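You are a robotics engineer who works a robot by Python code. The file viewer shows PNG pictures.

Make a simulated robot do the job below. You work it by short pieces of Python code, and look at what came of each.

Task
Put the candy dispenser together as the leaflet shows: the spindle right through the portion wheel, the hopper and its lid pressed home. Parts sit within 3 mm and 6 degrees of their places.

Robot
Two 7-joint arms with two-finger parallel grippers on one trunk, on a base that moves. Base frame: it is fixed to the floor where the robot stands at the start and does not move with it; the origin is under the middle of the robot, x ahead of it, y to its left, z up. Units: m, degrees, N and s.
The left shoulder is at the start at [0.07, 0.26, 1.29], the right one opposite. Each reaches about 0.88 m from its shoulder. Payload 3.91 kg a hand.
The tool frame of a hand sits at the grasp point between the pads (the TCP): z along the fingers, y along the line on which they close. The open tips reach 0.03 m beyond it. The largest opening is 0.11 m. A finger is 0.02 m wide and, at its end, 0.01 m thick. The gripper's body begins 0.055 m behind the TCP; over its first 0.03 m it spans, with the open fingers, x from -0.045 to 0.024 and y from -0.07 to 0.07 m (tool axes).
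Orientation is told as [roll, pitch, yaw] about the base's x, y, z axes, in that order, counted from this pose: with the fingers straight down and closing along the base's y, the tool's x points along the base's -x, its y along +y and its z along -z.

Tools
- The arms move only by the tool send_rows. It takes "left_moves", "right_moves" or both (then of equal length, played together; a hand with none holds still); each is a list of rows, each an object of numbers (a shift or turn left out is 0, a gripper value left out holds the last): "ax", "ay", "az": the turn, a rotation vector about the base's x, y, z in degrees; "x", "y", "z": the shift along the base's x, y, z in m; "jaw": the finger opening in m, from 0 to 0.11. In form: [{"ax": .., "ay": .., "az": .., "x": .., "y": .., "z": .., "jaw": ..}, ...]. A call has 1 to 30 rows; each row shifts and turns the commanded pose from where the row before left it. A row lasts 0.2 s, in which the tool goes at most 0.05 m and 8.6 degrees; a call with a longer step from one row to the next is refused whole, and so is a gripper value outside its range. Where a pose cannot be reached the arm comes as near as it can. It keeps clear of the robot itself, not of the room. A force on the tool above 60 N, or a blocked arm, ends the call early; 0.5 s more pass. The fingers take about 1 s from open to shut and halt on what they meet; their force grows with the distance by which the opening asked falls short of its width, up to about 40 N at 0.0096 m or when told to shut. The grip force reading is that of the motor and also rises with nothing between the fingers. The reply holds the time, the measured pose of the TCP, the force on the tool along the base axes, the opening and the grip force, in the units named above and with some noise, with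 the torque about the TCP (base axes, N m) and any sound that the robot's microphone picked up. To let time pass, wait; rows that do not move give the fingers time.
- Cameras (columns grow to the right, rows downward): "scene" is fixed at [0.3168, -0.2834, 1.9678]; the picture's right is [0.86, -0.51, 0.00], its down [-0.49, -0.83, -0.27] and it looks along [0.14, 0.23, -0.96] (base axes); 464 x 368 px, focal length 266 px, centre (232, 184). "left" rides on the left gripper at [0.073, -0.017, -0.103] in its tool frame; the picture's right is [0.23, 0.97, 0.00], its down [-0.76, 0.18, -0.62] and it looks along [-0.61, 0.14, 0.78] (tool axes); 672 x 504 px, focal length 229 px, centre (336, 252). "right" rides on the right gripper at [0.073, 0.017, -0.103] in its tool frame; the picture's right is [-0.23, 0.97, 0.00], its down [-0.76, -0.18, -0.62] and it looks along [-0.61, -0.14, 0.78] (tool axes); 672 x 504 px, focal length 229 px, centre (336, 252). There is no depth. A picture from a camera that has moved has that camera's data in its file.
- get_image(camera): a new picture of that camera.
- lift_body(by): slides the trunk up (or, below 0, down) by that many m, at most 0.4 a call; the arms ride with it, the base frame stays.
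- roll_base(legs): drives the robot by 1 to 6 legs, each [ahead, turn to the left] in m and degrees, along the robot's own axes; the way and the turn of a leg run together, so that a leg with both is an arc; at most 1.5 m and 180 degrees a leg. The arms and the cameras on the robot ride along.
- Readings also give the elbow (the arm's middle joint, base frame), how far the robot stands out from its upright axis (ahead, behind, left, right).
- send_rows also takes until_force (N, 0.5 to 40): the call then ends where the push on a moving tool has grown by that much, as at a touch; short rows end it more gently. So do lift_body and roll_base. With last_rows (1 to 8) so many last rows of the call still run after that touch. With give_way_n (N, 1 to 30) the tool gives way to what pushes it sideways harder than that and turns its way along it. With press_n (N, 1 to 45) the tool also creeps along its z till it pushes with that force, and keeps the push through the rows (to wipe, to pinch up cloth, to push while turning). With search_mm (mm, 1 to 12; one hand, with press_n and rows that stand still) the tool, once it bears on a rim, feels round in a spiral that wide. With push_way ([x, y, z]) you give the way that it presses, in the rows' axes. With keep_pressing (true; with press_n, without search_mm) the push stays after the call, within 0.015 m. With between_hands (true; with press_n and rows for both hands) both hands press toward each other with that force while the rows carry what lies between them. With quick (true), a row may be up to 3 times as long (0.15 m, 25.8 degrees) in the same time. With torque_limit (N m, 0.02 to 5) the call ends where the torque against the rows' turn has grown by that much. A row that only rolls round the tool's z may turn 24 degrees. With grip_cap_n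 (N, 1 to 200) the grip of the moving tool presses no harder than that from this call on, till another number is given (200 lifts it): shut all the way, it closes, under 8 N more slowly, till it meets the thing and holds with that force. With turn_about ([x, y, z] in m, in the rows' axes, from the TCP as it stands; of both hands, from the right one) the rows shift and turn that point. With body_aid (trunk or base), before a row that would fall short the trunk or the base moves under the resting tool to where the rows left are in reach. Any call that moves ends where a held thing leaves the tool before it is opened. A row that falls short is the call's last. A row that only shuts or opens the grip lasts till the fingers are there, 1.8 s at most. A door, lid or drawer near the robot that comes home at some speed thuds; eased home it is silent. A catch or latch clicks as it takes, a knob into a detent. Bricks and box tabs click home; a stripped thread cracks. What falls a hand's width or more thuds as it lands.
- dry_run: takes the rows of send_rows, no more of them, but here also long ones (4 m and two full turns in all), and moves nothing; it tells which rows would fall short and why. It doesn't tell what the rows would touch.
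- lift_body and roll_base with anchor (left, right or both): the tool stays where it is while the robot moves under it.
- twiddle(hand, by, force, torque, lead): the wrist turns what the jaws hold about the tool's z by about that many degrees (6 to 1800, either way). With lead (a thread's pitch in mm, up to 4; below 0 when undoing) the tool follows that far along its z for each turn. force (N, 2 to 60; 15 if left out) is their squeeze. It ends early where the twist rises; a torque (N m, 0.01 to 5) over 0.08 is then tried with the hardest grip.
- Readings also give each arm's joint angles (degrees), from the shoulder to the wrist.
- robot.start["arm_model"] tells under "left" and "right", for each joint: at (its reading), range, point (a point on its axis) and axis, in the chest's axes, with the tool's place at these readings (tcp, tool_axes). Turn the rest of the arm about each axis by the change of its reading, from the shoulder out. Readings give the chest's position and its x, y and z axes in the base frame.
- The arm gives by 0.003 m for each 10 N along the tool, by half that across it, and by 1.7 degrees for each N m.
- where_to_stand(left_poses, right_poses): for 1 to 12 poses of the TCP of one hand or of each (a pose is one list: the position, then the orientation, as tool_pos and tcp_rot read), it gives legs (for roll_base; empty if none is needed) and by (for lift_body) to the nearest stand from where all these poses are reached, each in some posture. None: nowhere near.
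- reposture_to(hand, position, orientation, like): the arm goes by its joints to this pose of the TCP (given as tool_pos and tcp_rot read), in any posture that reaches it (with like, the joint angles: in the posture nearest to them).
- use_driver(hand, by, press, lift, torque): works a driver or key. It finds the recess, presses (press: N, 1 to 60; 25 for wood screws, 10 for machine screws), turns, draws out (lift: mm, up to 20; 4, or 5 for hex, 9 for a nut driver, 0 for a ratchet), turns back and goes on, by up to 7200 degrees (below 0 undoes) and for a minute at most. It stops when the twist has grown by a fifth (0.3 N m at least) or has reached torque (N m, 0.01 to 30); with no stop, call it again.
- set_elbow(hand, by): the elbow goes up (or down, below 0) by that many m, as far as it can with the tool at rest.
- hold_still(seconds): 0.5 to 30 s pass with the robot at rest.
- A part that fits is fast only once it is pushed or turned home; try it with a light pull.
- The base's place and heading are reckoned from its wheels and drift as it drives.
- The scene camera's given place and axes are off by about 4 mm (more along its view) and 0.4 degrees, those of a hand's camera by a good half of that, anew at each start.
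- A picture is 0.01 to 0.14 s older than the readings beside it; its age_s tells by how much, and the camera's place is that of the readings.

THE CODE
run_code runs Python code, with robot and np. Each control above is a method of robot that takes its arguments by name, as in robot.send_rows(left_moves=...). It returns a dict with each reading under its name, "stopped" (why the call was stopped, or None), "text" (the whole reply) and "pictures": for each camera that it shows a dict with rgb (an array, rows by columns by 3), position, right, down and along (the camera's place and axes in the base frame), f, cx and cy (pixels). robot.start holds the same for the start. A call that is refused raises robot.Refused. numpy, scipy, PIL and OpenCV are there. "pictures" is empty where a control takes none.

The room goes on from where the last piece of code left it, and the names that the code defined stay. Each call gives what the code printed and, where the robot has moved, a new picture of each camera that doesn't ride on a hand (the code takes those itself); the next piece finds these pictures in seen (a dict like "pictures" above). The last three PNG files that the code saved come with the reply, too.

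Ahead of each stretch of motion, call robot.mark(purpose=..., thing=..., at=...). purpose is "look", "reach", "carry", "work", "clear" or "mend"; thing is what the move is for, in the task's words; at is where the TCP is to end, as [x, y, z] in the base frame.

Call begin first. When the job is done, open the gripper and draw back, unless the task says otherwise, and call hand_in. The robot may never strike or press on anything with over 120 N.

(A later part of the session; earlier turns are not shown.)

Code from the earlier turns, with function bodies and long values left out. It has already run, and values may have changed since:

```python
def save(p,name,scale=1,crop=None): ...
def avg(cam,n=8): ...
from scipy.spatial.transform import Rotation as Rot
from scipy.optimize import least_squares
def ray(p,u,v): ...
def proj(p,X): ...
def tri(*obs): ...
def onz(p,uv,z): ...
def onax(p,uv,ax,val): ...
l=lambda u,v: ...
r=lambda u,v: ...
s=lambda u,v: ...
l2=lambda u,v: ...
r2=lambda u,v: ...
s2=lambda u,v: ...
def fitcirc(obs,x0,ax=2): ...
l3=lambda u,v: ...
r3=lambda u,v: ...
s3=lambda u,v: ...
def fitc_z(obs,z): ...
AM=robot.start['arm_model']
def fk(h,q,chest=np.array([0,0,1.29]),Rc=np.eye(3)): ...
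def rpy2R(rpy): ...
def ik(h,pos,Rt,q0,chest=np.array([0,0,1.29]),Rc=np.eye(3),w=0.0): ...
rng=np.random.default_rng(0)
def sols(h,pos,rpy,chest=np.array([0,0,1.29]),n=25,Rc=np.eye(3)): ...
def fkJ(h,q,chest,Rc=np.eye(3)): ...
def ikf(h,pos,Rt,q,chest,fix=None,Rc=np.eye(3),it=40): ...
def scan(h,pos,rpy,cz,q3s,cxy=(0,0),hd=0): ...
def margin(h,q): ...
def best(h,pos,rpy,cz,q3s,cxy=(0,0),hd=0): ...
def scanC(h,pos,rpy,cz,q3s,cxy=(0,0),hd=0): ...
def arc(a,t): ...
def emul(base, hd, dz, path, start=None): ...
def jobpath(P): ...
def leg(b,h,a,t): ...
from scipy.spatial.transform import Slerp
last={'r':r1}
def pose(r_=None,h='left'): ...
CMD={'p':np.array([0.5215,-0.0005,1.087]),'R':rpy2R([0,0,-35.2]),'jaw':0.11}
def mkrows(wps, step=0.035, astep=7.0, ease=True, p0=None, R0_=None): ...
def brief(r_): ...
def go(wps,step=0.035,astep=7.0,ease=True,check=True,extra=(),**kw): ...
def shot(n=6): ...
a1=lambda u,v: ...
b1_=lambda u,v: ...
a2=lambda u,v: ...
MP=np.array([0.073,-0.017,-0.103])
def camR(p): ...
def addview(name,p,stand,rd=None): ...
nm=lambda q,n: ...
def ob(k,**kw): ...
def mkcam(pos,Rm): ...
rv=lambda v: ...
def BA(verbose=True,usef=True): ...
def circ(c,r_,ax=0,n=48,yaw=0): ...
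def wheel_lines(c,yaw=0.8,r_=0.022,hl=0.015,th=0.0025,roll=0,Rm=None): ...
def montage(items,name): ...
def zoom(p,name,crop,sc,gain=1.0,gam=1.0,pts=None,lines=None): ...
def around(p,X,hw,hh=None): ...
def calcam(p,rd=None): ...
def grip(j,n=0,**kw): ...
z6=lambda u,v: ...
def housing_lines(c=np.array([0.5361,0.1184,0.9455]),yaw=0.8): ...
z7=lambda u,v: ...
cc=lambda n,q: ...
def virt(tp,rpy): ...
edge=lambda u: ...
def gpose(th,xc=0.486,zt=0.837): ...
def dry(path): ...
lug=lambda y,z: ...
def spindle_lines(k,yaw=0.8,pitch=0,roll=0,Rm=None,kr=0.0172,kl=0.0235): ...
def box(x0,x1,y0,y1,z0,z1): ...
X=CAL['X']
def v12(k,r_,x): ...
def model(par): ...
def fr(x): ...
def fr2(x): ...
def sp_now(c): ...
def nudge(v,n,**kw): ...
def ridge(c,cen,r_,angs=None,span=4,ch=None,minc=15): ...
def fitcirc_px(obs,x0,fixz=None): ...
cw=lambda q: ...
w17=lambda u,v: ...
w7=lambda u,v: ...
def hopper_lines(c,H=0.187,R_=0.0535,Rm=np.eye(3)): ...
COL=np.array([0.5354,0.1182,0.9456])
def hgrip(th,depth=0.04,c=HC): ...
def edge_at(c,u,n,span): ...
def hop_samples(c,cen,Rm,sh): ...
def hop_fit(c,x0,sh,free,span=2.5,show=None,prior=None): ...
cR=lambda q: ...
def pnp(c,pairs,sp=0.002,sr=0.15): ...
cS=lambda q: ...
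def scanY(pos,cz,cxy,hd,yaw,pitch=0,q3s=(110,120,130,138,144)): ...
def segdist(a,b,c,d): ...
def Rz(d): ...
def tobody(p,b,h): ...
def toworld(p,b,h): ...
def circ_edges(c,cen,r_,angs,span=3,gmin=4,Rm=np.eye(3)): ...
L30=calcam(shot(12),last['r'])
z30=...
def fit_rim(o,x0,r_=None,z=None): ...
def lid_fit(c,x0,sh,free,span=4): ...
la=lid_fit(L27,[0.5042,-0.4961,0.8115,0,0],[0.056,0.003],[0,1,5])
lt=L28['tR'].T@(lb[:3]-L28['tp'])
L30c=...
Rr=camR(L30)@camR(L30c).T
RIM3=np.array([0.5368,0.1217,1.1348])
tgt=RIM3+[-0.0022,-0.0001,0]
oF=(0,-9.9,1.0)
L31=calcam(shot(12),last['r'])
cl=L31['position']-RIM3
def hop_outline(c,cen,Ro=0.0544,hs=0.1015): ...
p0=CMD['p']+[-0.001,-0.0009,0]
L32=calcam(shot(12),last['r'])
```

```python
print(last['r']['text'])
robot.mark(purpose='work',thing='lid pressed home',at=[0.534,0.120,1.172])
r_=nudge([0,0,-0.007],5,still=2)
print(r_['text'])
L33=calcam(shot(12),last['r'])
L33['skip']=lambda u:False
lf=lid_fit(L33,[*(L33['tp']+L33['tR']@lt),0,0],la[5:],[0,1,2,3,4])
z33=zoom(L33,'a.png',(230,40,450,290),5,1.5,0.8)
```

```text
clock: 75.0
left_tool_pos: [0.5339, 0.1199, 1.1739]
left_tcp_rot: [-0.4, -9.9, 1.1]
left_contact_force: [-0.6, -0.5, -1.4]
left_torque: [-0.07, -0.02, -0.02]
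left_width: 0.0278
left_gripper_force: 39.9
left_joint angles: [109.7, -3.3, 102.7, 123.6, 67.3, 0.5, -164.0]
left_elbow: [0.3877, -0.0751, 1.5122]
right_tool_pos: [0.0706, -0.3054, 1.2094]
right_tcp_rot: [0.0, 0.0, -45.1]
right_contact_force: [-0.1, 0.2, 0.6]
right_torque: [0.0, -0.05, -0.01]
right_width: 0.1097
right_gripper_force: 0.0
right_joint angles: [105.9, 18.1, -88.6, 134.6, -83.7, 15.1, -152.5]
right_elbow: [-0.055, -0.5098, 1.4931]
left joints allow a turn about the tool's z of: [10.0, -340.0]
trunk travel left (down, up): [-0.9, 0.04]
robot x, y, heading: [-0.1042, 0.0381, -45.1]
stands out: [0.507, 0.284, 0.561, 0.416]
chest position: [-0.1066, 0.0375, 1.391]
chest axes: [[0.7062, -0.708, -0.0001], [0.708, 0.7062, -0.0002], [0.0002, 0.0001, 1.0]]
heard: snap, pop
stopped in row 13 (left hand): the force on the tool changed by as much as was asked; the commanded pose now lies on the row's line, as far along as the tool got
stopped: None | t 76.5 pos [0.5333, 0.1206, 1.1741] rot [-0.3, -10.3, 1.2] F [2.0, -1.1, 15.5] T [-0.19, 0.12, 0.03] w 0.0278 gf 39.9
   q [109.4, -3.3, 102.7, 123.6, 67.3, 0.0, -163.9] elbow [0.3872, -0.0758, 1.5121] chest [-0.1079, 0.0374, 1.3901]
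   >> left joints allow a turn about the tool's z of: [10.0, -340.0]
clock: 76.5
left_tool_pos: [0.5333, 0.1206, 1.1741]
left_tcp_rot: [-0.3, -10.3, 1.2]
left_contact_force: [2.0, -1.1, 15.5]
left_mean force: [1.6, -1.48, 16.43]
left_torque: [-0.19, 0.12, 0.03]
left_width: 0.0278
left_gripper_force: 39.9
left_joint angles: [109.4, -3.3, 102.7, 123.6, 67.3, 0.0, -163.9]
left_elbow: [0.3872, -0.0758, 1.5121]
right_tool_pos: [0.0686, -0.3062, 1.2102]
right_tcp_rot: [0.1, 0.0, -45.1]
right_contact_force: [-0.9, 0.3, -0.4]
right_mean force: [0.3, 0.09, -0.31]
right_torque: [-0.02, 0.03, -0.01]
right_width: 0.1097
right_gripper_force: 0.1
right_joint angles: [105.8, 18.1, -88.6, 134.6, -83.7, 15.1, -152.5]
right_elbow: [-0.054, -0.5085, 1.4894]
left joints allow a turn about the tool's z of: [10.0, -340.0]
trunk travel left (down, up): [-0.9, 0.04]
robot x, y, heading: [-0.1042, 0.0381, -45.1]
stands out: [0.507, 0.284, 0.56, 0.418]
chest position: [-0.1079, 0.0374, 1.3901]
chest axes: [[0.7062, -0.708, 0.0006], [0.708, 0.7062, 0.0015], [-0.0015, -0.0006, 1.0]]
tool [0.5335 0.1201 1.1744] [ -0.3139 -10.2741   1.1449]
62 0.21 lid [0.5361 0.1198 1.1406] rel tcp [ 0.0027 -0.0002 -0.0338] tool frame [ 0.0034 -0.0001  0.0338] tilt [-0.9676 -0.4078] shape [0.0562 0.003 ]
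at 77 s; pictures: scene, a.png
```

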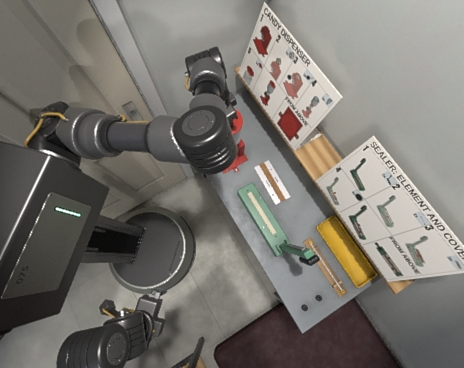

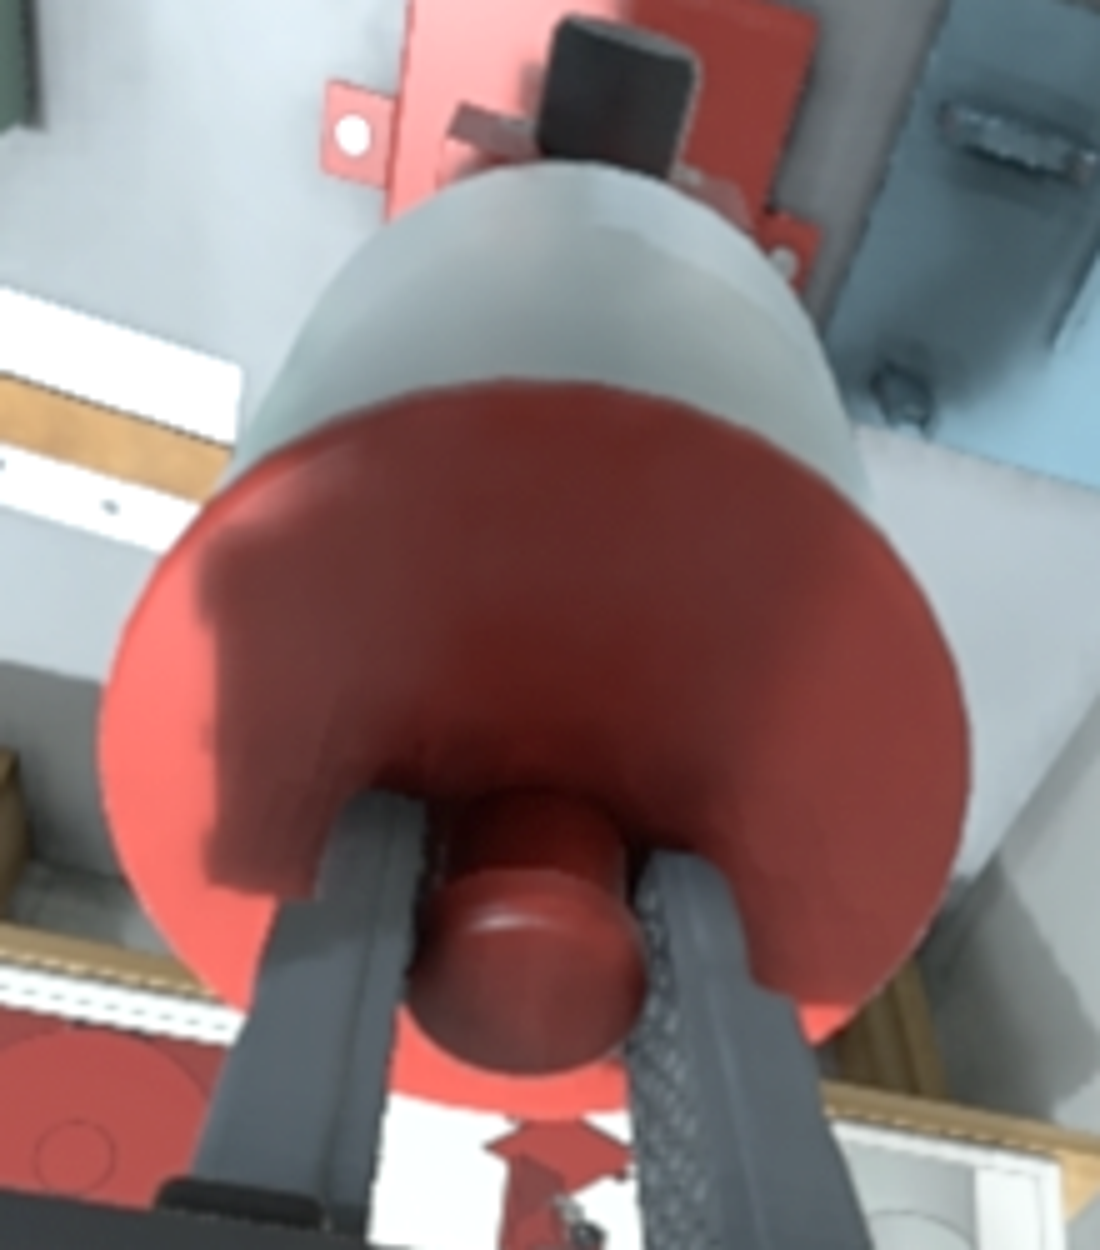

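```python
r_=nudge([0,0,0.0078],4,still=4)
print(r_.get('left_mean force'))
L34=calcam(shot(12),last['r']);L34['skip']=None
lg=lid_fit(L34,[*(L34['tp']+L34['tR']@lt),0,0],la[5:],[0,1,2,3,4])
montage([(L33,(290,35,420,135),6,1.5,0.8,None),(L34,(290,35,420,135),6,1.5,0.8,None)],'a.png')
```

```text
stopped: None | t 78.2 pos [0.5346, 0.1212, 1.1744] rot [-0.3, -9.9, 1.1] F [0.1, -0.8, -1.7] T [-0.3, -0.02, 0.0] w 0.0278 gf 40.5
   q [109.6, -3.4, 102.5, 123.6, 67.4, 0.5, -164.0] elbow [0.3875, -0.0772, 1.5106] chest [-0.1062, 0.0384, 1.3899]
   >> left joints allow a turn about the tool's z of: [10.0, -340.0]
[0.25, -1.22, -1.7]
tool [0.5342 0.1209 1.1741] [-0.3466 -9.9525  1.0783]
61 0.19 lid [0.5367 0.1207 1.1402] rel tcp [ 0.0025 -0.0003 -0.0339] tool frame [ 0.0034 -0.0001  0.0339] tilt [-1.1497  0.0099] shape [0.0562 0.003 ]
at 78 s; pictures: scene, a.png
```

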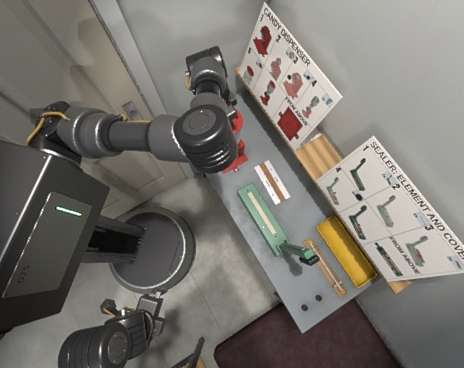

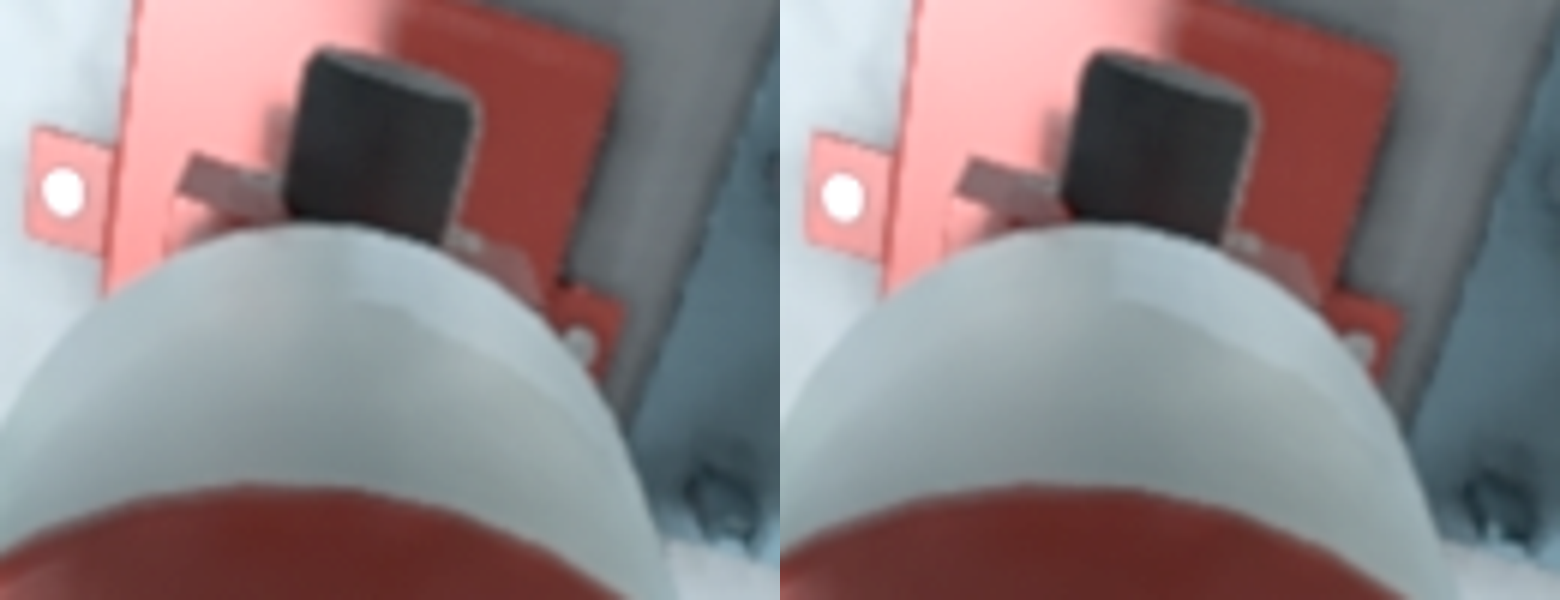

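```python
r_=nudge([0,0,0.0015],2,still=4)
print(r_.get('left_mean force'))
L35=calcam(shot(12),last['r'])
montage([(L34,(290,35,420,135),6,1.5,0.8,None),(L35,(290,35,420,135),6,1.5,0.8,None)],'a.png')
```

```text
stopped: None | t 79.5 pos [0.533, 0.1194, 1.1766] rot [-0.3, -10.0, 1.1] F [-0.2, -1.5, -1.6] T [-0.28, 0.0, 0.01] w 0.0278 gf 39.7
   q [109.7, -3.5, 102.3, 123.8, 67.4, 0.6, -164.0] elbow [0.3871, -0.0767, 1.5094] chest [-0.1062, 0.0384, 1.3899]
   >> left joints allow a turn about the tool's z of: [10.0, -340.0]
[0.48, -1.16, -1.61]
tool [0.5331 0.1195 1.1766] [-0.2906 -9.9774  1.1162]
at 80 s; pictures: scene, a.png
```

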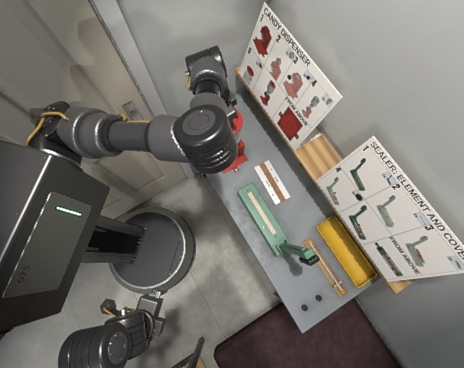

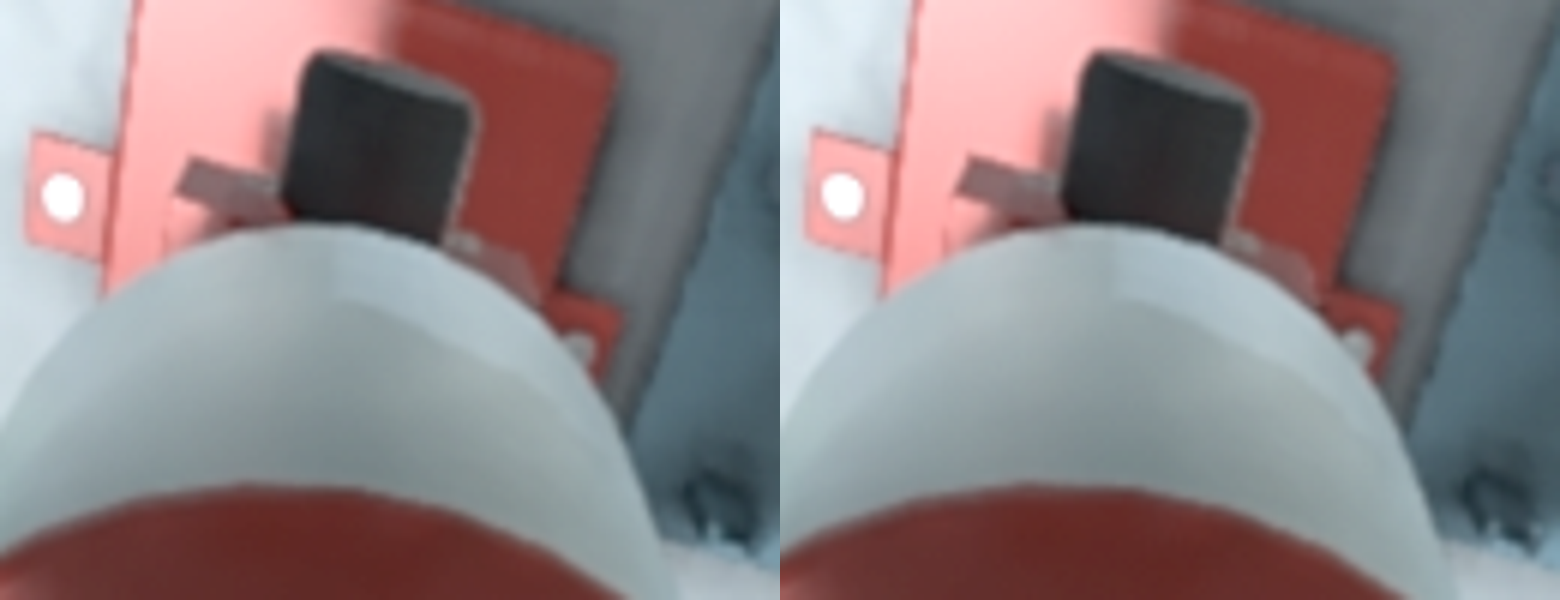

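```python
robot.mark(purpose='mend',thing='hopper pressed home',at=[0.5337,0.1208,1.174])
CMD['R']=rv(np.radians([-0.5,0,0]))@CMD['R']
r_=robot.send_rows(left_moves=[dict(z=0.0025,ax=-0.25,y=0.0002),dict(z=0.0025,ax=-0.25,y=0.0002),{},{},{},{}]);last['r']=r_;brief(r_);print(r_.get('left_mean force'))
CMD['p']=CMD['p']+[0,0.0004,0.005]
L36=calcam(shot(12),last['r']);L36['skip']=None
z36=zoom(L36,'a.png',(280,15,460,150),8,1.5,0.8)
lh=lid_fit(L36,[*(L36['tp']+L36['tR']@lt),0,0],la[5:],[0,1,2,3,4])
```

```text
stopped: None | t 80.8 pos [0.5331, 0.122, 1.1807] rot [-0.3, -10.0, 1.1] F [-0.3, 0.6, -1.5] T [-0.01, -0.02, 0.0] w 0.0278 gf 40.2
   q [110.3, -3.6, 101.8, 123.8, 67.6, 1.5, -164.2] elbow [0.3841, -0.0742, 1.5151] chest [-0.1062, 0.0388, 1.3899]
   >> left joints allow a turn about the tool's z of: [0.0, -340.0]
[0.12, -0.12, -1.25]
tool [0.5339 0.122  1.1814] [-0.3248 -9.9315  1.1205]
62 0.21 lid [0.5363 0.1217 1.1477] rel tcp [ 0.0024 -0.0003 -0.0337] tool frame [ 0.0034 -0.0001  0.0336] tilt [-0.9517 -0.0635] shape [0.0562 0.003 ]
at 81 s; pictures: scene, a.png
```

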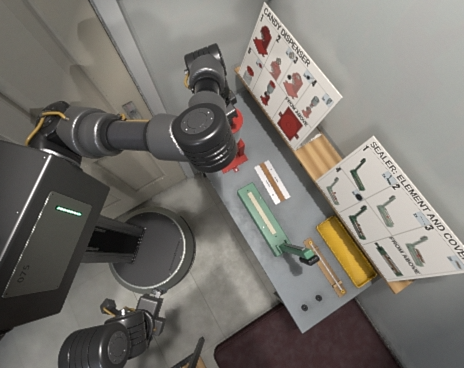

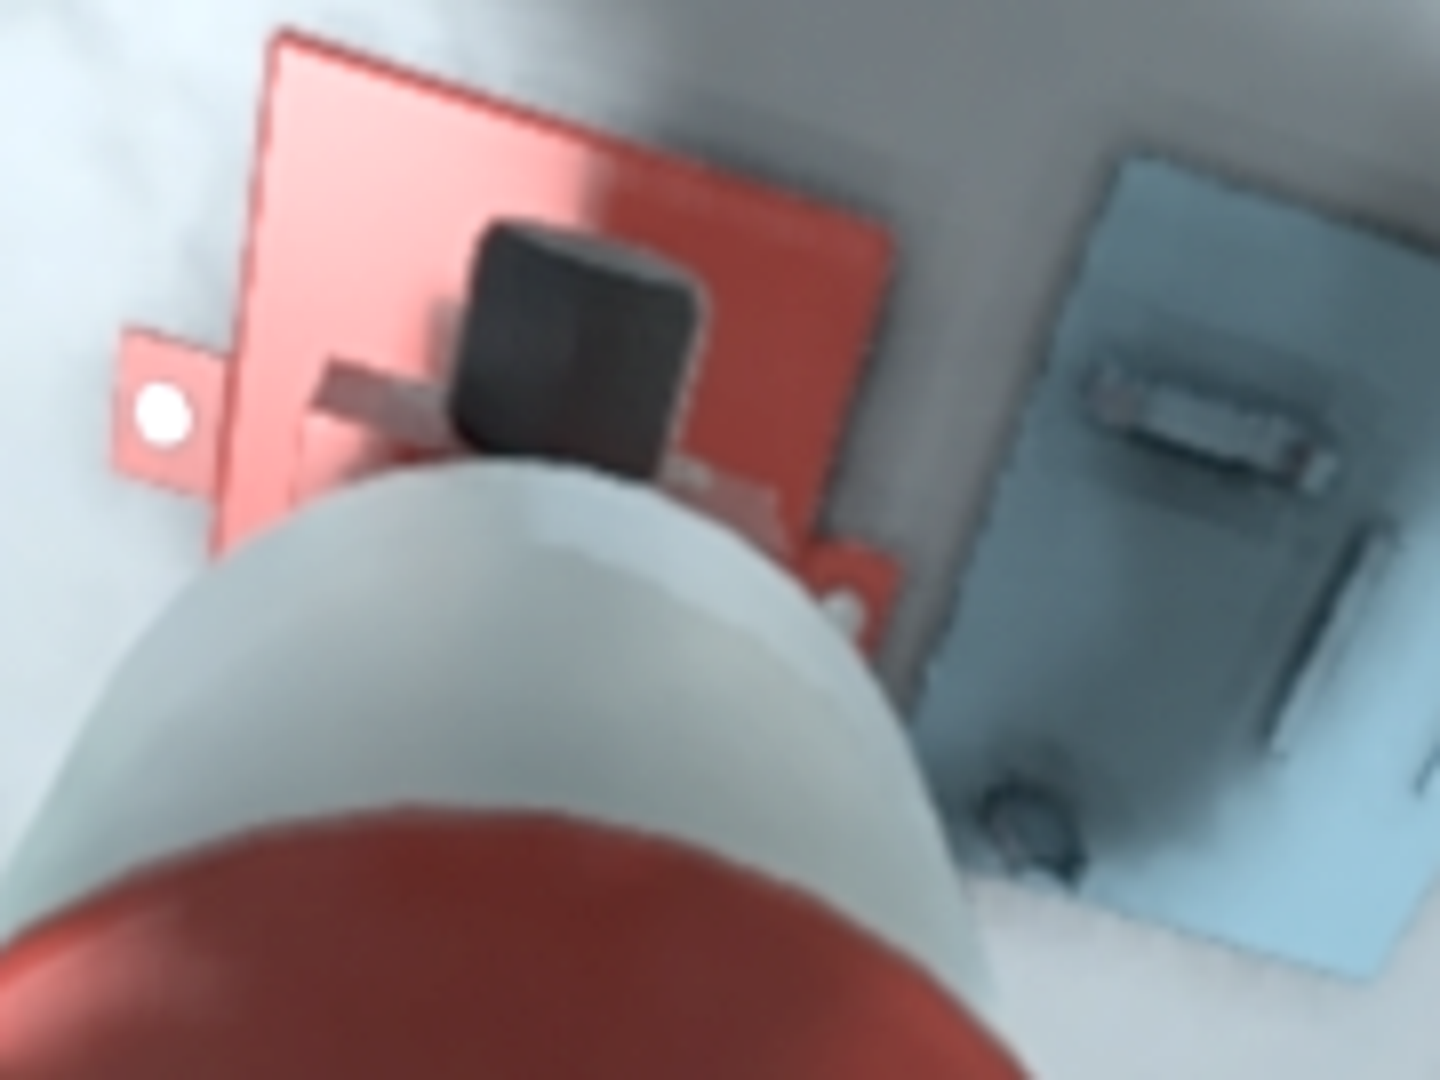

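```python
L36c=pnp(L36,[(X['plateFR'],z36(275,28)),(X['screwR'],z36(163,413)),(X['botFR'],z36(332,357)),(X['topFR'],z36(310,407)),(X['plateFL'],z36(897,232)),(X['trayFR'],z36(1122,148)),(X['trayBL'],z36(1372,982)),(X['tabL1'],z36(903,570))],sp=0.005,sr=0.15)
def shoulder(c,cen,Ro=0.0543):
    cen=cen.copy()
    for it in range(3):
        cl=c['position']-cen;a0=np.degrees(np.arctan2(cl[1],cl[0]))
        o=circ_edges(c,cen,Ro,a0+np.arange(-52,53,4),span=3 if it==0 else 1.5)
        x_,e,n=fit_rim(o,np.r_[cen,Ro],r_=Ro,z=cen[2]);cen[:2]=x_[:2]
    return cen,e,n
L36c['skip']=None
lh=lid_fit(L36c,[*(L36c['tp']+L36c['tR']@lt),0,0],la[5:],[0,1,2,3,4])
for Ro,hs in ((0.054,0.1),(0.0546,0.1015)): print('shoulder',shoulder(L36c,np.array([0.5354,0.118,L36c['tp'][2]-0.0393-hs]),Ro),'collar',COL)
```

```text
pnp [ 0.0007 -0.0031 -0.0004  0.121  -0.0359 -0.0605] res px [-0.1  0.3 -0.1 -0.1  0.1 -0.2 -0.3 -0.   0.   0.1  0.4  0.5 -0.   0.1  0.  -0.9] tool [0.5347 0.119  1.181 ]
61 0.2 lid [0.5371 0.1188 1.1472] rel tcp [ 0.0024 -0.0002 -0.0338] tool frame [ 0.0034 -0.0001  0.0337] tilt [-0.9671 -0.0642] shape [0.0562 0.003 ]
shoulder (array([0.5364, 0.1192, 1.0417]), 0.09, 27) collar [0.5354 0.1182 0.9456]
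shoulder (array([0.5373, 0.1194, 1.0402]), 0.09, 27) collar [0.5354 0.1182 0.9456]
at 81 s; pictures: none, as the robot has not moved
```

```python
rows=[dict(x=-0.0002,y=-0.00025,z=-0.0015)]*2+[dict(z=-0.001)]*9+[{}]*3
r_=robot.send_rows(left_moves=rows);last['r']=r_;brief(r_);print(r_.get('left_mean force'))
CMD['p']=CMD['p']+[-0.0004,-0.0005,-0.012]
```

```text
stopped: None | t 83.7 pos [0.5331, 0.1223, 1.1738] rot [-0.3, -10.1, 1.0] F [0.8, -1.3, 9.4] T [-0.02, 0.04, 0.01] w 0.0278 gf 40.0
   q [109.3, -3.4, 102.4, 123.6, 67.6, 0.1, -164.0] elbow [0.3871, -0.076, 1.5096] chest [-0.1081, 0.0369, 1.3895]
   >> left joints allow a turn about the tool's z of: [10.0, -340.0]
[0.09, -1.19, 9.81]
at 84 s; pictures: scene
```

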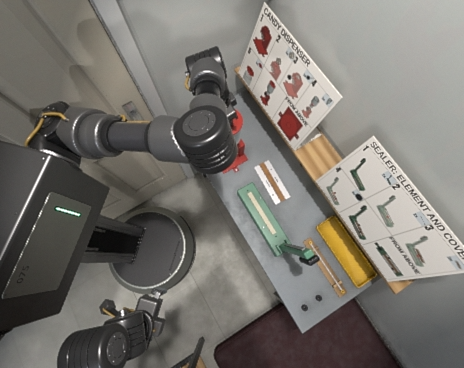

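```python
r_=nudge([0,0,-0.005],4,still=3);print(r_.get('left_mean force'))
```

```text
stopped: None | t 85.2 pos [0.533, 0.1221, 1.1738] rot [-0.3, -10.3, 1.1] F [1.6, -1.0, 21.2] T [-0.04, 0.05, 0.05] w 0.0278 gf 40.1
   q [109.1, -3.3, 102.4, 123.5, 67.6, -0.1, -163.9] elbow [0.385, -0.0755, 1.5075] chest [-0.1078, 0.0371, 1.39]
   >> left joints allow a turn about the tool's z of: [10.0, -340.0]
[1.35, -1.08, 21.01]
at 85 s; pictures: scene
```

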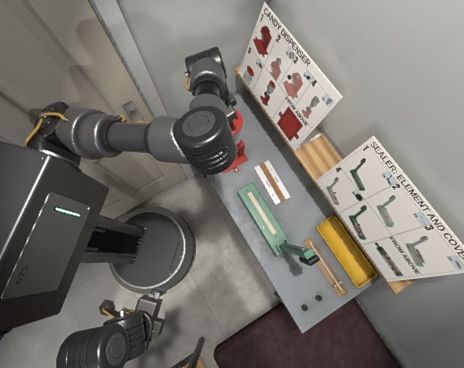

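```python
r_=nudge([0,0,0.0108],5,still=4);print(r_.get('left_mean force'))
L37=calcam(shot(10),last['r'])
```

```text
stopped: None | t 87.1 pos [0.5324, 0.1199, 1.1738] rot [-0.4, -10.0, 1.1] F [0.4, 0.2, -1.1] T [-0.07, -0.08, 0.01] w 0.0278 gf 40.3
   q [109.5, -3.6, 102.1, 124.0, 67.8, 0.3, -164.2] elbow [0.3883, -0.0771, 1.5127] chest [-0.1056, 0.0383, 1.391]
   >> left joints allow a turn about the tool's z of: [10.0, -340.0]
[0.46, -0.56, -1.43]
tool [0.533  0.1195 1.1753] [ -0.4543 -10.0876   1.09  ]
at 87 s; pictures: scene
```

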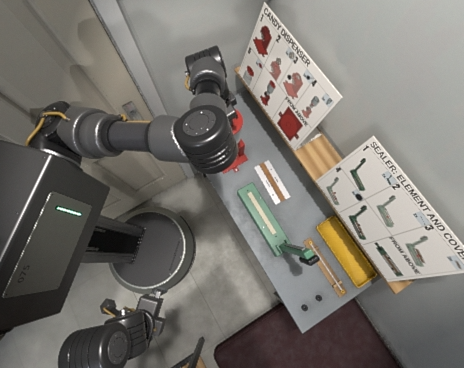

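```python
r_=nudge([0.0003,0,0.022],4,still=3);print(r_.get('left_mean force'))
L38=calcam(shot(12),last['r'])
z38=zoom(L38,'a.png',(280,15,460,150),8,1.5,0.8)
```

```text
stopped: None | t 88.6 pos [0.5351, 0.1202, 1.197] rot [-0.3, -10.0, 1.2] F [0.5, -1.1, -1.3] T [0.05, -0.03, -0.03] w 0.0278 gf 40.2
   q [111.8, -4.2, 100.0, 123.8, 68.4, 3.8, -164.2] elbow [0.378, -0.0768, 1.5257] chest [-0.1056, 0.0385, 1.391]
   >> left joints allow a turn about the tool's z of: [0.0, -340.0]
[-0.25, 0.19, -1.56]
tool [0.5354 0.1202 1.1974] [-0.2699 -9.9932  1.2024]
at 89 s; pictures: scene, a.png
```

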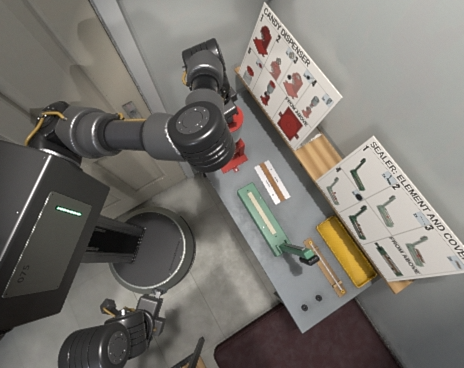

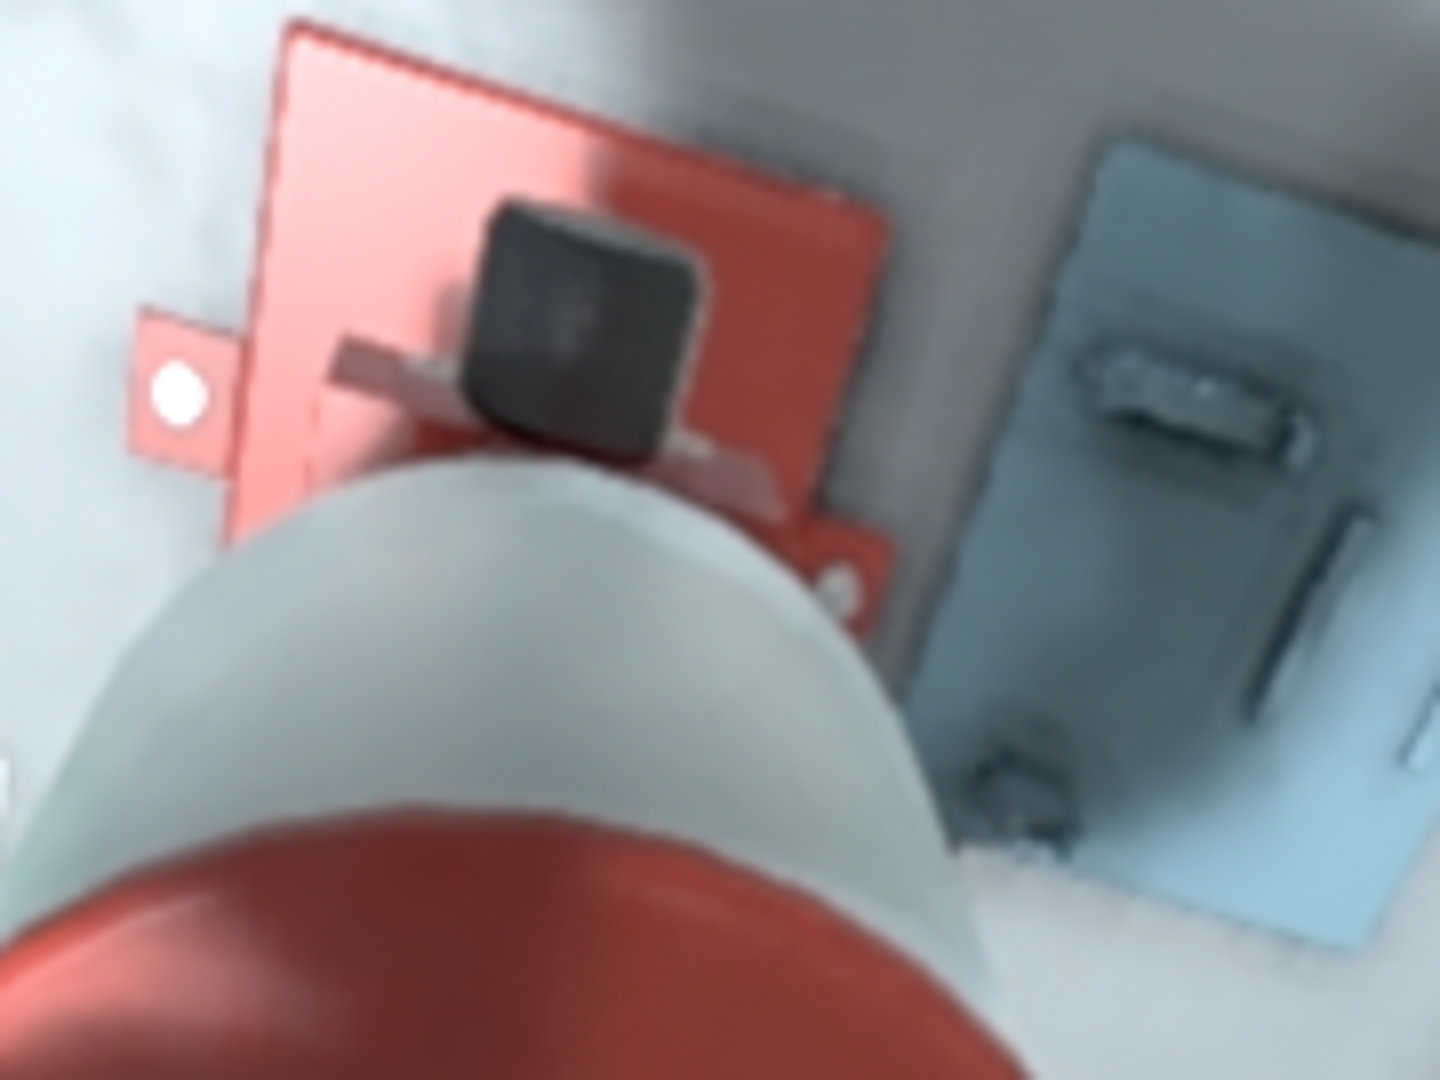

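```python
L38c=pnp(L38,[(X['plateFR'],z38(288,18)),(X['screwR'],z38(178,393)),(X['botFR'],z38(346,333)),(X['topFR'],z38(326,380)),(X['plateFL'],z38(890,215)),(X['trayFR'],z38(1112,135)),(X['trayBL'],z38(1360,952)),(X['tabL1'],z38(895,545))],sp=0.005,sr=0.15)
L38c['skip']=None
li=lid_fit(L38c,[*(L38c['tp']+L38c['tR']@lt),0,0],la[5:],[0,1,2,3,4])
print('shoulder',shoulder(L38c,np.array([0.5354,0.118,L38c['tp'][2]-0.0393-0.1]),0.054))
```

```text
pnp [-0.0002 -0.002  -0.0005  0.105  -0.0118 -0.1631] res px [-0.1  0.2 -0.1 -0.1  0.  -0.1 -0.3 -0.1  0.3  0.2  0.1  0.3 -0.3  0.2  0.4 -0.7] tool [0.5352 0.118  1.1969]
62 0.31 lid [0.5376 0.1178 1.1634] rel tcp [ 0.0024 -0.0002 -0.0336] tool frame [ 0.0035 -0.0002  0.0335] tilt [-0.7936  0.0711] shape [0.0562 0.003 ]
shoulder (array([0.5368, 0.1184, 1.0576]), 0.09, 27)
at 89 s; pictures: none, as the robot has not moved
```

```python
rows=[dict(x=-0.0002,y=0.0004,z=-0.003,ax=-0.1)]*2+[dict(z=-0.002)]*6
r_=robot.send_rows(left_moves=rows,until_force=4);last['r']=r_;brief(r_)
if not r_['stopped'] and 'heard' not in r_['text']:
    r_=robot.send_rows(left_moves=[dict(z=-0.002)]*6+[{}]*3);last['r']=r_;brief(r_);print(r_.get('left_mean force'))
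```

```text
stopped: None | t 90.7 pos [0.5338, 0.1218, 1.1803] rot [-0.7, -9.8, 1.1] F [0.6, -0.6, -2.5] T [0.0, -0.05, 0.01] w 0.0278 gf 40.3
   q [109.9, -3.2, 101.5, 123.9, 68.5, 1.2, -164.6] elbow [0.3876, -0.078, 1.5162] chest [-0.1056, 0.0383, 1.391]
   >> left joints allow a turn about the tool's z of: [0.0, -340.0]
stopped: None | t 92.6 pos [0.532, 0.1211, 1.1734] rot [-0.5, -10.1, 1.2] F [1.2, -1.3, 13.7] T [0.15, 0.01, 0.01] w 0.0278 gf 40.1
   q [108.9, -3.2, 102.0, 123.5, 68.3, 0.1, -164.1] elbow [0.3883, -0.0768, 1.5078] chest [-0.1096, 0.0376, 1.3911]
   >> left joints allow a turn about the tool's z of: [10.0, -340.0]
[1.03, -1.16, 14.15]
at 93 s; pictures: scene
```

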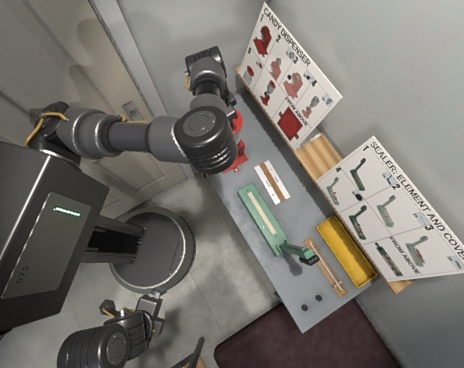

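```python
r_=nudge([0,0,-0.0095],5,still=3);print(r_.get('left_mean force'))
L39=calcam(shot(10),last['r'])
z39=zoom(L39,'a.png',(230,15,460,290),5,1.5,0.8)
```

```text
stopped: None | t 94.3 pos [0.5315, 0.1208, 1.1733] rot [-0.4, -10.5, 1.0] F [3.8, -1.1, 34.7] T [0.19, -0.01, 0.0] w 0.0278 gf 39.8
   q [109.1, -3.1, 102.8, 123.4, 67.4, -0.5, -164.0] elbow [0.391, -0.0757, 1.5085] chest [-0.1103, 0.0373, 1.3911]
   >> left joints allow a turn about the tool's z of: [10.0, -340.0]
[2.81, -1.04, 34.81]
tool [0.5321 0.1202 1.174 ] [ -0.4039 -10.4846   1.0312]
at 94 s; pictures: scene, a.png
```

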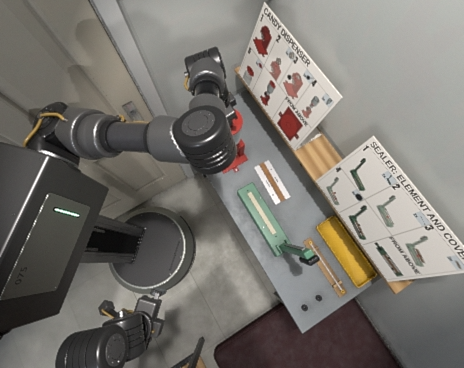

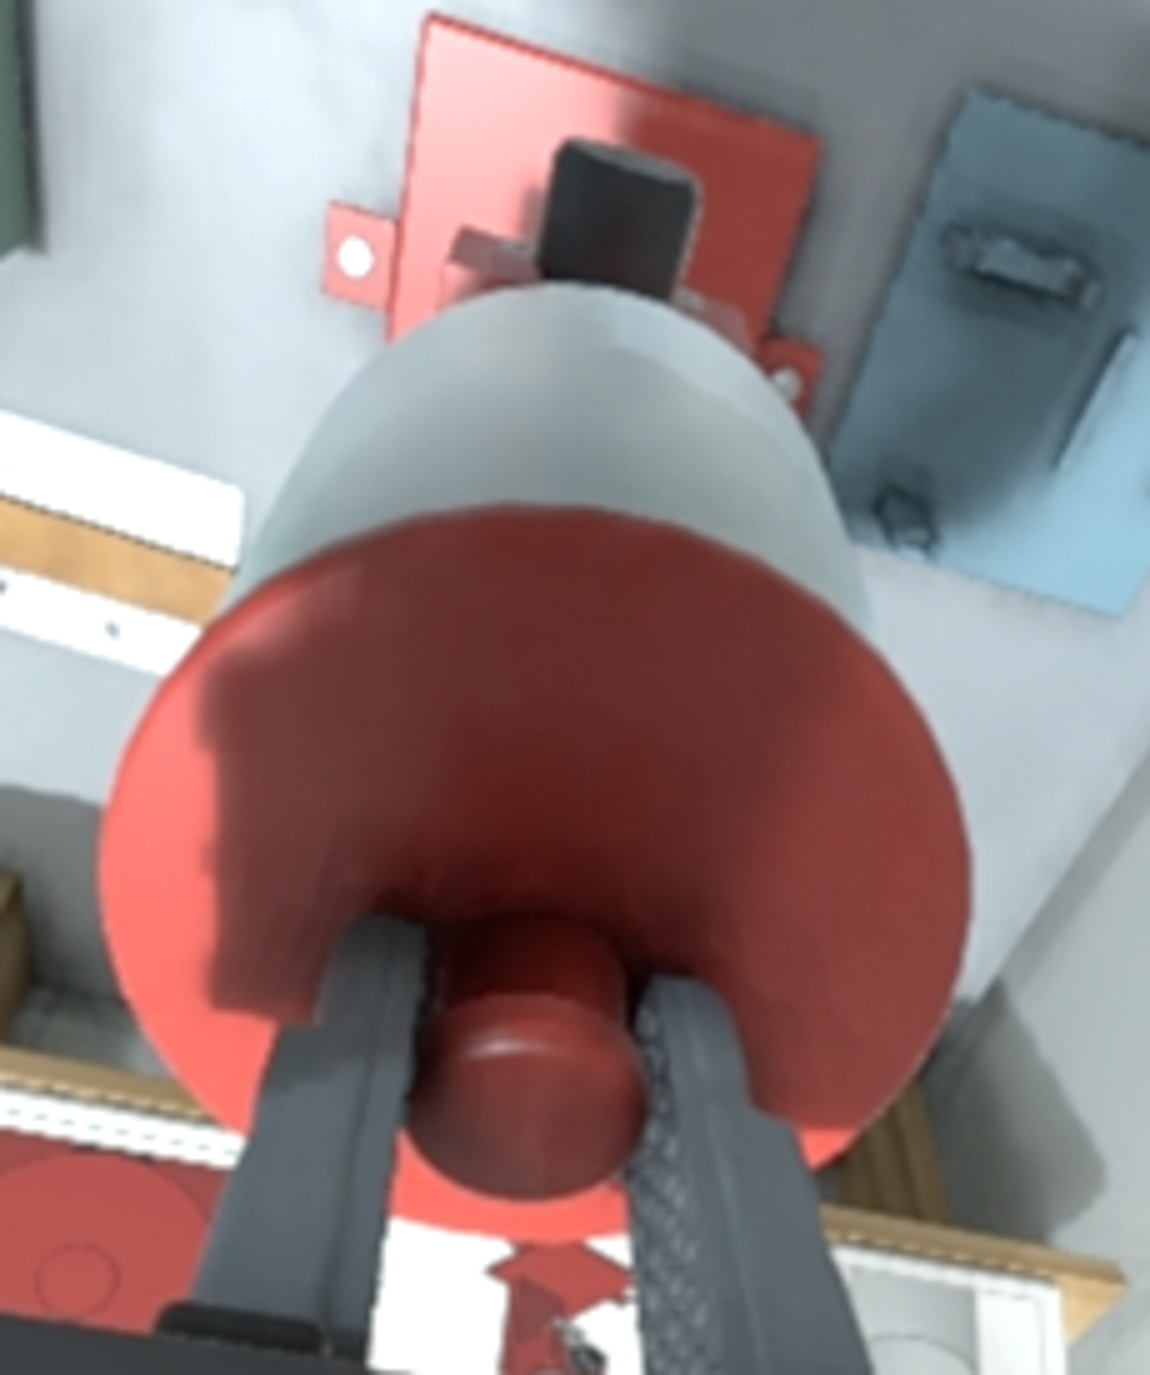

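```python
B3=np.array([-0.1042,0.0381]);H3=-45.1
NK=np.array([0.5354,0.1208,0.976])
def sideR(az,down=0,up=True):
    a,d=np.radians(az),np.radians(down);z=np.array([np.cos(a)*np.cos(d),np.sin(a)*np.cos(d),-np.sin(d)])
    x=np.array([0,0,1.])-z*z[2];x/=np.linalg.norm(x);x=x if up else -x
    return np.stack([x,np.cross(z,x),z],1)
def solsR(h,pos,Rt,cz,b,hd,n=14):
    rg=np.array(AM[h]['range']);out=[];Rc=Rz(hd)
    for _ in range(n):
        q,pts=ikf(h,np.array(pos),Rt,rng.uniform(rg[:,0]*0.7,rg[:,1]*0.8),np.array([*b,cz]),None,Rc,it=40)
        if q is not None: out.append((margin(h,q),q,pts))
    return sorted(out,key=lambda x:-x[0])
for az in (0,30,60,90):
    for up in (True,False):
        Rt=sideR(az,8,up);ss=solsR('left',NK-0.02*Rt[:,2],Rt,1.39,B3,H3)
        print(az,'cam up' if up else 'cam down',[(int(m),q.round(0).astype(int).tolist(),p[3].round(2).tolist()) for m,q,p in ss[:3]])
```

```text
0 cam up [(0, [-14, 34, -36, 108, 84, -24, -164], [0.23, 0.35, 1.07]), (0, [-14, 34, -36, 108, 84, -24, -164], [0.23, 0.35, 1.07])]
0 cam down [(26, [-21, 16, -9, 111, 57, -16, 9], [0.13, 0.32, 1.04]), (21, [-21, 20, -14, 110, 63, -17, 11], [0.15, 0.33, 1.04]), (3, [-12, -19, 39, 113, 3, -9, -7], [0.02, 0.13, 1.03])]
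30 cam up [(1, [-2, -9, 7, 100, 68, -3, 170], [0.1, 0.12, 1.01])]
30 cam down [(11, [-2, -11, 11, 101, 64, -1, -11], [0.09, 0.11, 1.02]), (7, [-1, -15, 16, 101, 58, 1, -13], [0.08, 0.09, 1.02]), (2, [-2, 0, -5, 98, 81, -9, -6], [0.14, 0.16, 1.01])]
60 cam up [(0, [70, -20, 147, 84, -45, 35, 113], [0.28, -0.14, 1.24]), (0, [70, -20, 147, 84, -45, 35, 113], [0.28, -0.14, 1.24])]
60 cam down [(3, [25, -19, 35, 77, 77, 21, -5], [0.18, -0.03, 1.07]), (1, [24, -17, 30, 75, 82, 17, -3], [0.19, -0.02, 1.07]), (0, [24, -16, 28, 75, 84, 16, -3], [0.19, -0.01, 1.06])]
90 cam up [(9, [66, -14, 120, 63, 18, 74, 149], [0.32, -0.11, 1.23]), (9, [67, -14, 122, 64, 13, 74, 145], [0.32, -0.11, 1.23]), (6, [63, -3, 109, 40, 77, 78, -159], [0.37, -0.06, 1.21])]
90 cam down [(12, [63, -6, 106, 45, 72, 75, 14], [0.36, -0.07, 1.21]), (11, [64, -12, 111, 58, 45, 73, -10], [0.33, -0.1, 1.22]), (4, [63, -2, 110, 38, 79, 79, 23], [0.38, -0.05, 1.21])]
at 94 s; pictures: none, as the robot has not moved
```

```python
def hand_pts(w):
    P=[]
    for sy in (-1,1):
        for z in np.linspace(-0.055,0.03,7):
            for x in (-0.01,0.01):
                for t in (0,0.01 if z>0.012 else 0.018): P.append([x,sy*(w/2+t),z])
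    for z in (-0.055,-0.085):
        for x in np.linspace(-0.045,0.024,4):
            for y in np.linspace(-0.07,0.07,7): P.append([x,y,z])
    for z in (-0.1,-0.135,-0.19,-0.27,-0.31):
        for a in np.radians(np.arange(0,360,30)): P.append([0.052*np.cos(a),(0.06 if z>-0.14 else 0.052)*np.sin(a),z])
    for d in np.array(np.meshgrid([-1,1],[-1,1],[-1,1])).reshape(3,-1).T: P.append(MP+0.027*d)
    return np.array(P)
def dist_box(P,lo,hi): return np.linalg.norm(P-np.clip(P,lo,hi),axis=1).min()
def dist_cyl(P,c,r_,z0,z1):
    dr=np.maximum(np.linalg.norm(P[:,:2]-c[:2],axis=1)-r_,0);dz=np.maximum(np.maximum(z0-P[:,2],P[:,2]-z1),0);return np.hypot(dr,dz).min()
def clear(p,Rm,w):
    P=hand_pts(w)@Rm.T+p
    return np.array([dist_cyl(P,NK,0.0565,1.02,1.141),dist_cyl(P,NK,0.015,1.14,1.167),dist_box(P,[0.478,0.084,0.8],[0.60,0.158,0.956]),dist_box(P,[0.47,-0.38,0.8],[0.565,-0.045,0.875]),dist_box(P,[0.49,-0.43,0.8],[0.55,-0.33,1.19])])
Rcur=rpy2R([-0.5,-10,1.1]);RS=sideR(90,10,False)
sl=Slerp([0,1],Rot.from_matrix([Rcur,RS]));Rf=lambda s_:sl(s_).as_matrix()
G=NK+[0,0,-0.002]-0.018*RS[:,2];print(G,np.degrees(Rot.from_matrix(RS@Rcur.T).magnitude()))
keep=dict(CMD);CMD.update(p=np.array([0.533,0.1205,1.1737]),R=Rcur,jaw=0.05)
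WP=[((0.531,0.118,1.208),Rcur,0.055),((0.525,0.02,1.20),Rf(0.2),0.07),((0.532,-0.015,1.08),Rf(0.7),0.085),(G-0.075*RS[:,2],RS,0.085)]
rows,end=mkrows(WP+[(G,RS,0.085)],step=0.03);print(len(rows))
p=CMD['p'].copy();Rm_=Rcur.copy()
for row in rows:
    p=p+[row['x'],row['y'],row['z']];Rm_=rv(np.radians([row['ax'],row['ay'],row['az']]))@Rm_;print(p.round(3),clear(p,Rm_,row['jaw']).round(3))
print(robot.dry_run(left_moves=[dict(z=0.0155)]+rows+[dict(z=-0.01)])['text'])
CMD.update(keep)
```

```text
[0.5354 0.1031 0.9771] 108.73343351621352
21
[0.532 0.119 1.191] [0.018 0.011 0.203 0.312 0.383]
[0.53  0.106 1.207] [0.034 0.009 0.219 0.321 0.37 ]
[0.528 0.077 1.205] [0.034 0.009 0.218 0.307 0.335]
[0.527 0.048 1.202] [0.034 0.018 0.219 0.296 0.301]
[0.525 0.02  1.2  ] [0.034 0.038 0.219 0.288 0.266]
[0.526 0.016 1.185] [0.022 0.037 0.207 0.272 0.252]
[0.527 0.011 1.17 ] [0.013 0.04  0.194 0.256 0.232]
[0.528 0.007 1.155] [0.008 0.045 0.182 0.241 0.212]
[0.529 0.002 1.14 ] [0.008 0.05  0.17  0.226 0.189]
[ 0.529 -0.002  1.125] [0.014 0.058 0.158 0.212 0.151]
[ 0.53  -0.006  1.11 ] [0.021 0.069 0.146 0.196 0.114]
[ 0.531 -0.011  1.095] [0.028 0.081 0.135 0.171 0.072]
[ 0.532 -0.015  1.08 ] [0.037 0.095 0.125 0.148 0.034]
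[ 0.533 -0.006  1.061] [0.032 0.104 0.106 0.121 0.028]
[0.533 0.003 1.043] [0.028 0.115 0.086 0.096 0.028]
[0.534 0.013 1.024] [0.024 0.129 0.067 0.071 0.032]
[0.535 0.022 1.005] [0.022 0.143 0.047 0.048 0.038]
[0.535 0.034 0.989] [0.029 0.152 0.028 0.029 0.05 ]
[0.535 0.063 0.984] [0.029 0.135 0.013 0.029 0.079]
[0.535 0.092 0.979] [0.019 0.123 0.008 0.028 0.107]
[0.535 0.103 0.977] [0.008 0.12  0.006 0.026 0.119]
left hand would fall short: row 8, 9, 10, 11, 12, 13, 14 (row 8: the arm would meet the robot's body; short by 0.006 m and 3.0 degrees; another posture of the arm reaches the last pose; with body_aid the robot looks for a place from which the rows are in reach)
at 94 s; pictures: scene
```

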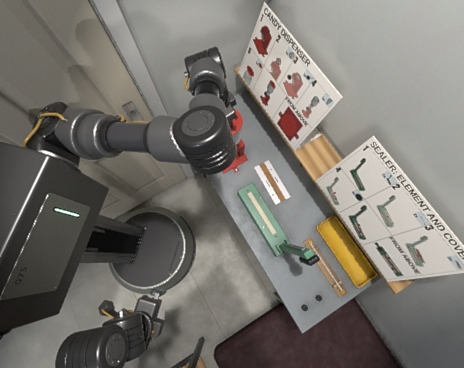

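```python
r=robot.get_image(camera='left')
print(r['text'][:3000])
from PIL import Image
Image.fromarray(r['pictures']['left']['rgb']).save('l.png')
r2=robot.get_image(camera='scene')
Image.fromarray(r2['pictures']['scene']['rgb']).resize((1392,1104),Image.LANCZOS).save('s.png')
```

```text
taken
at 94 s; pictures: l.png, s.png
```

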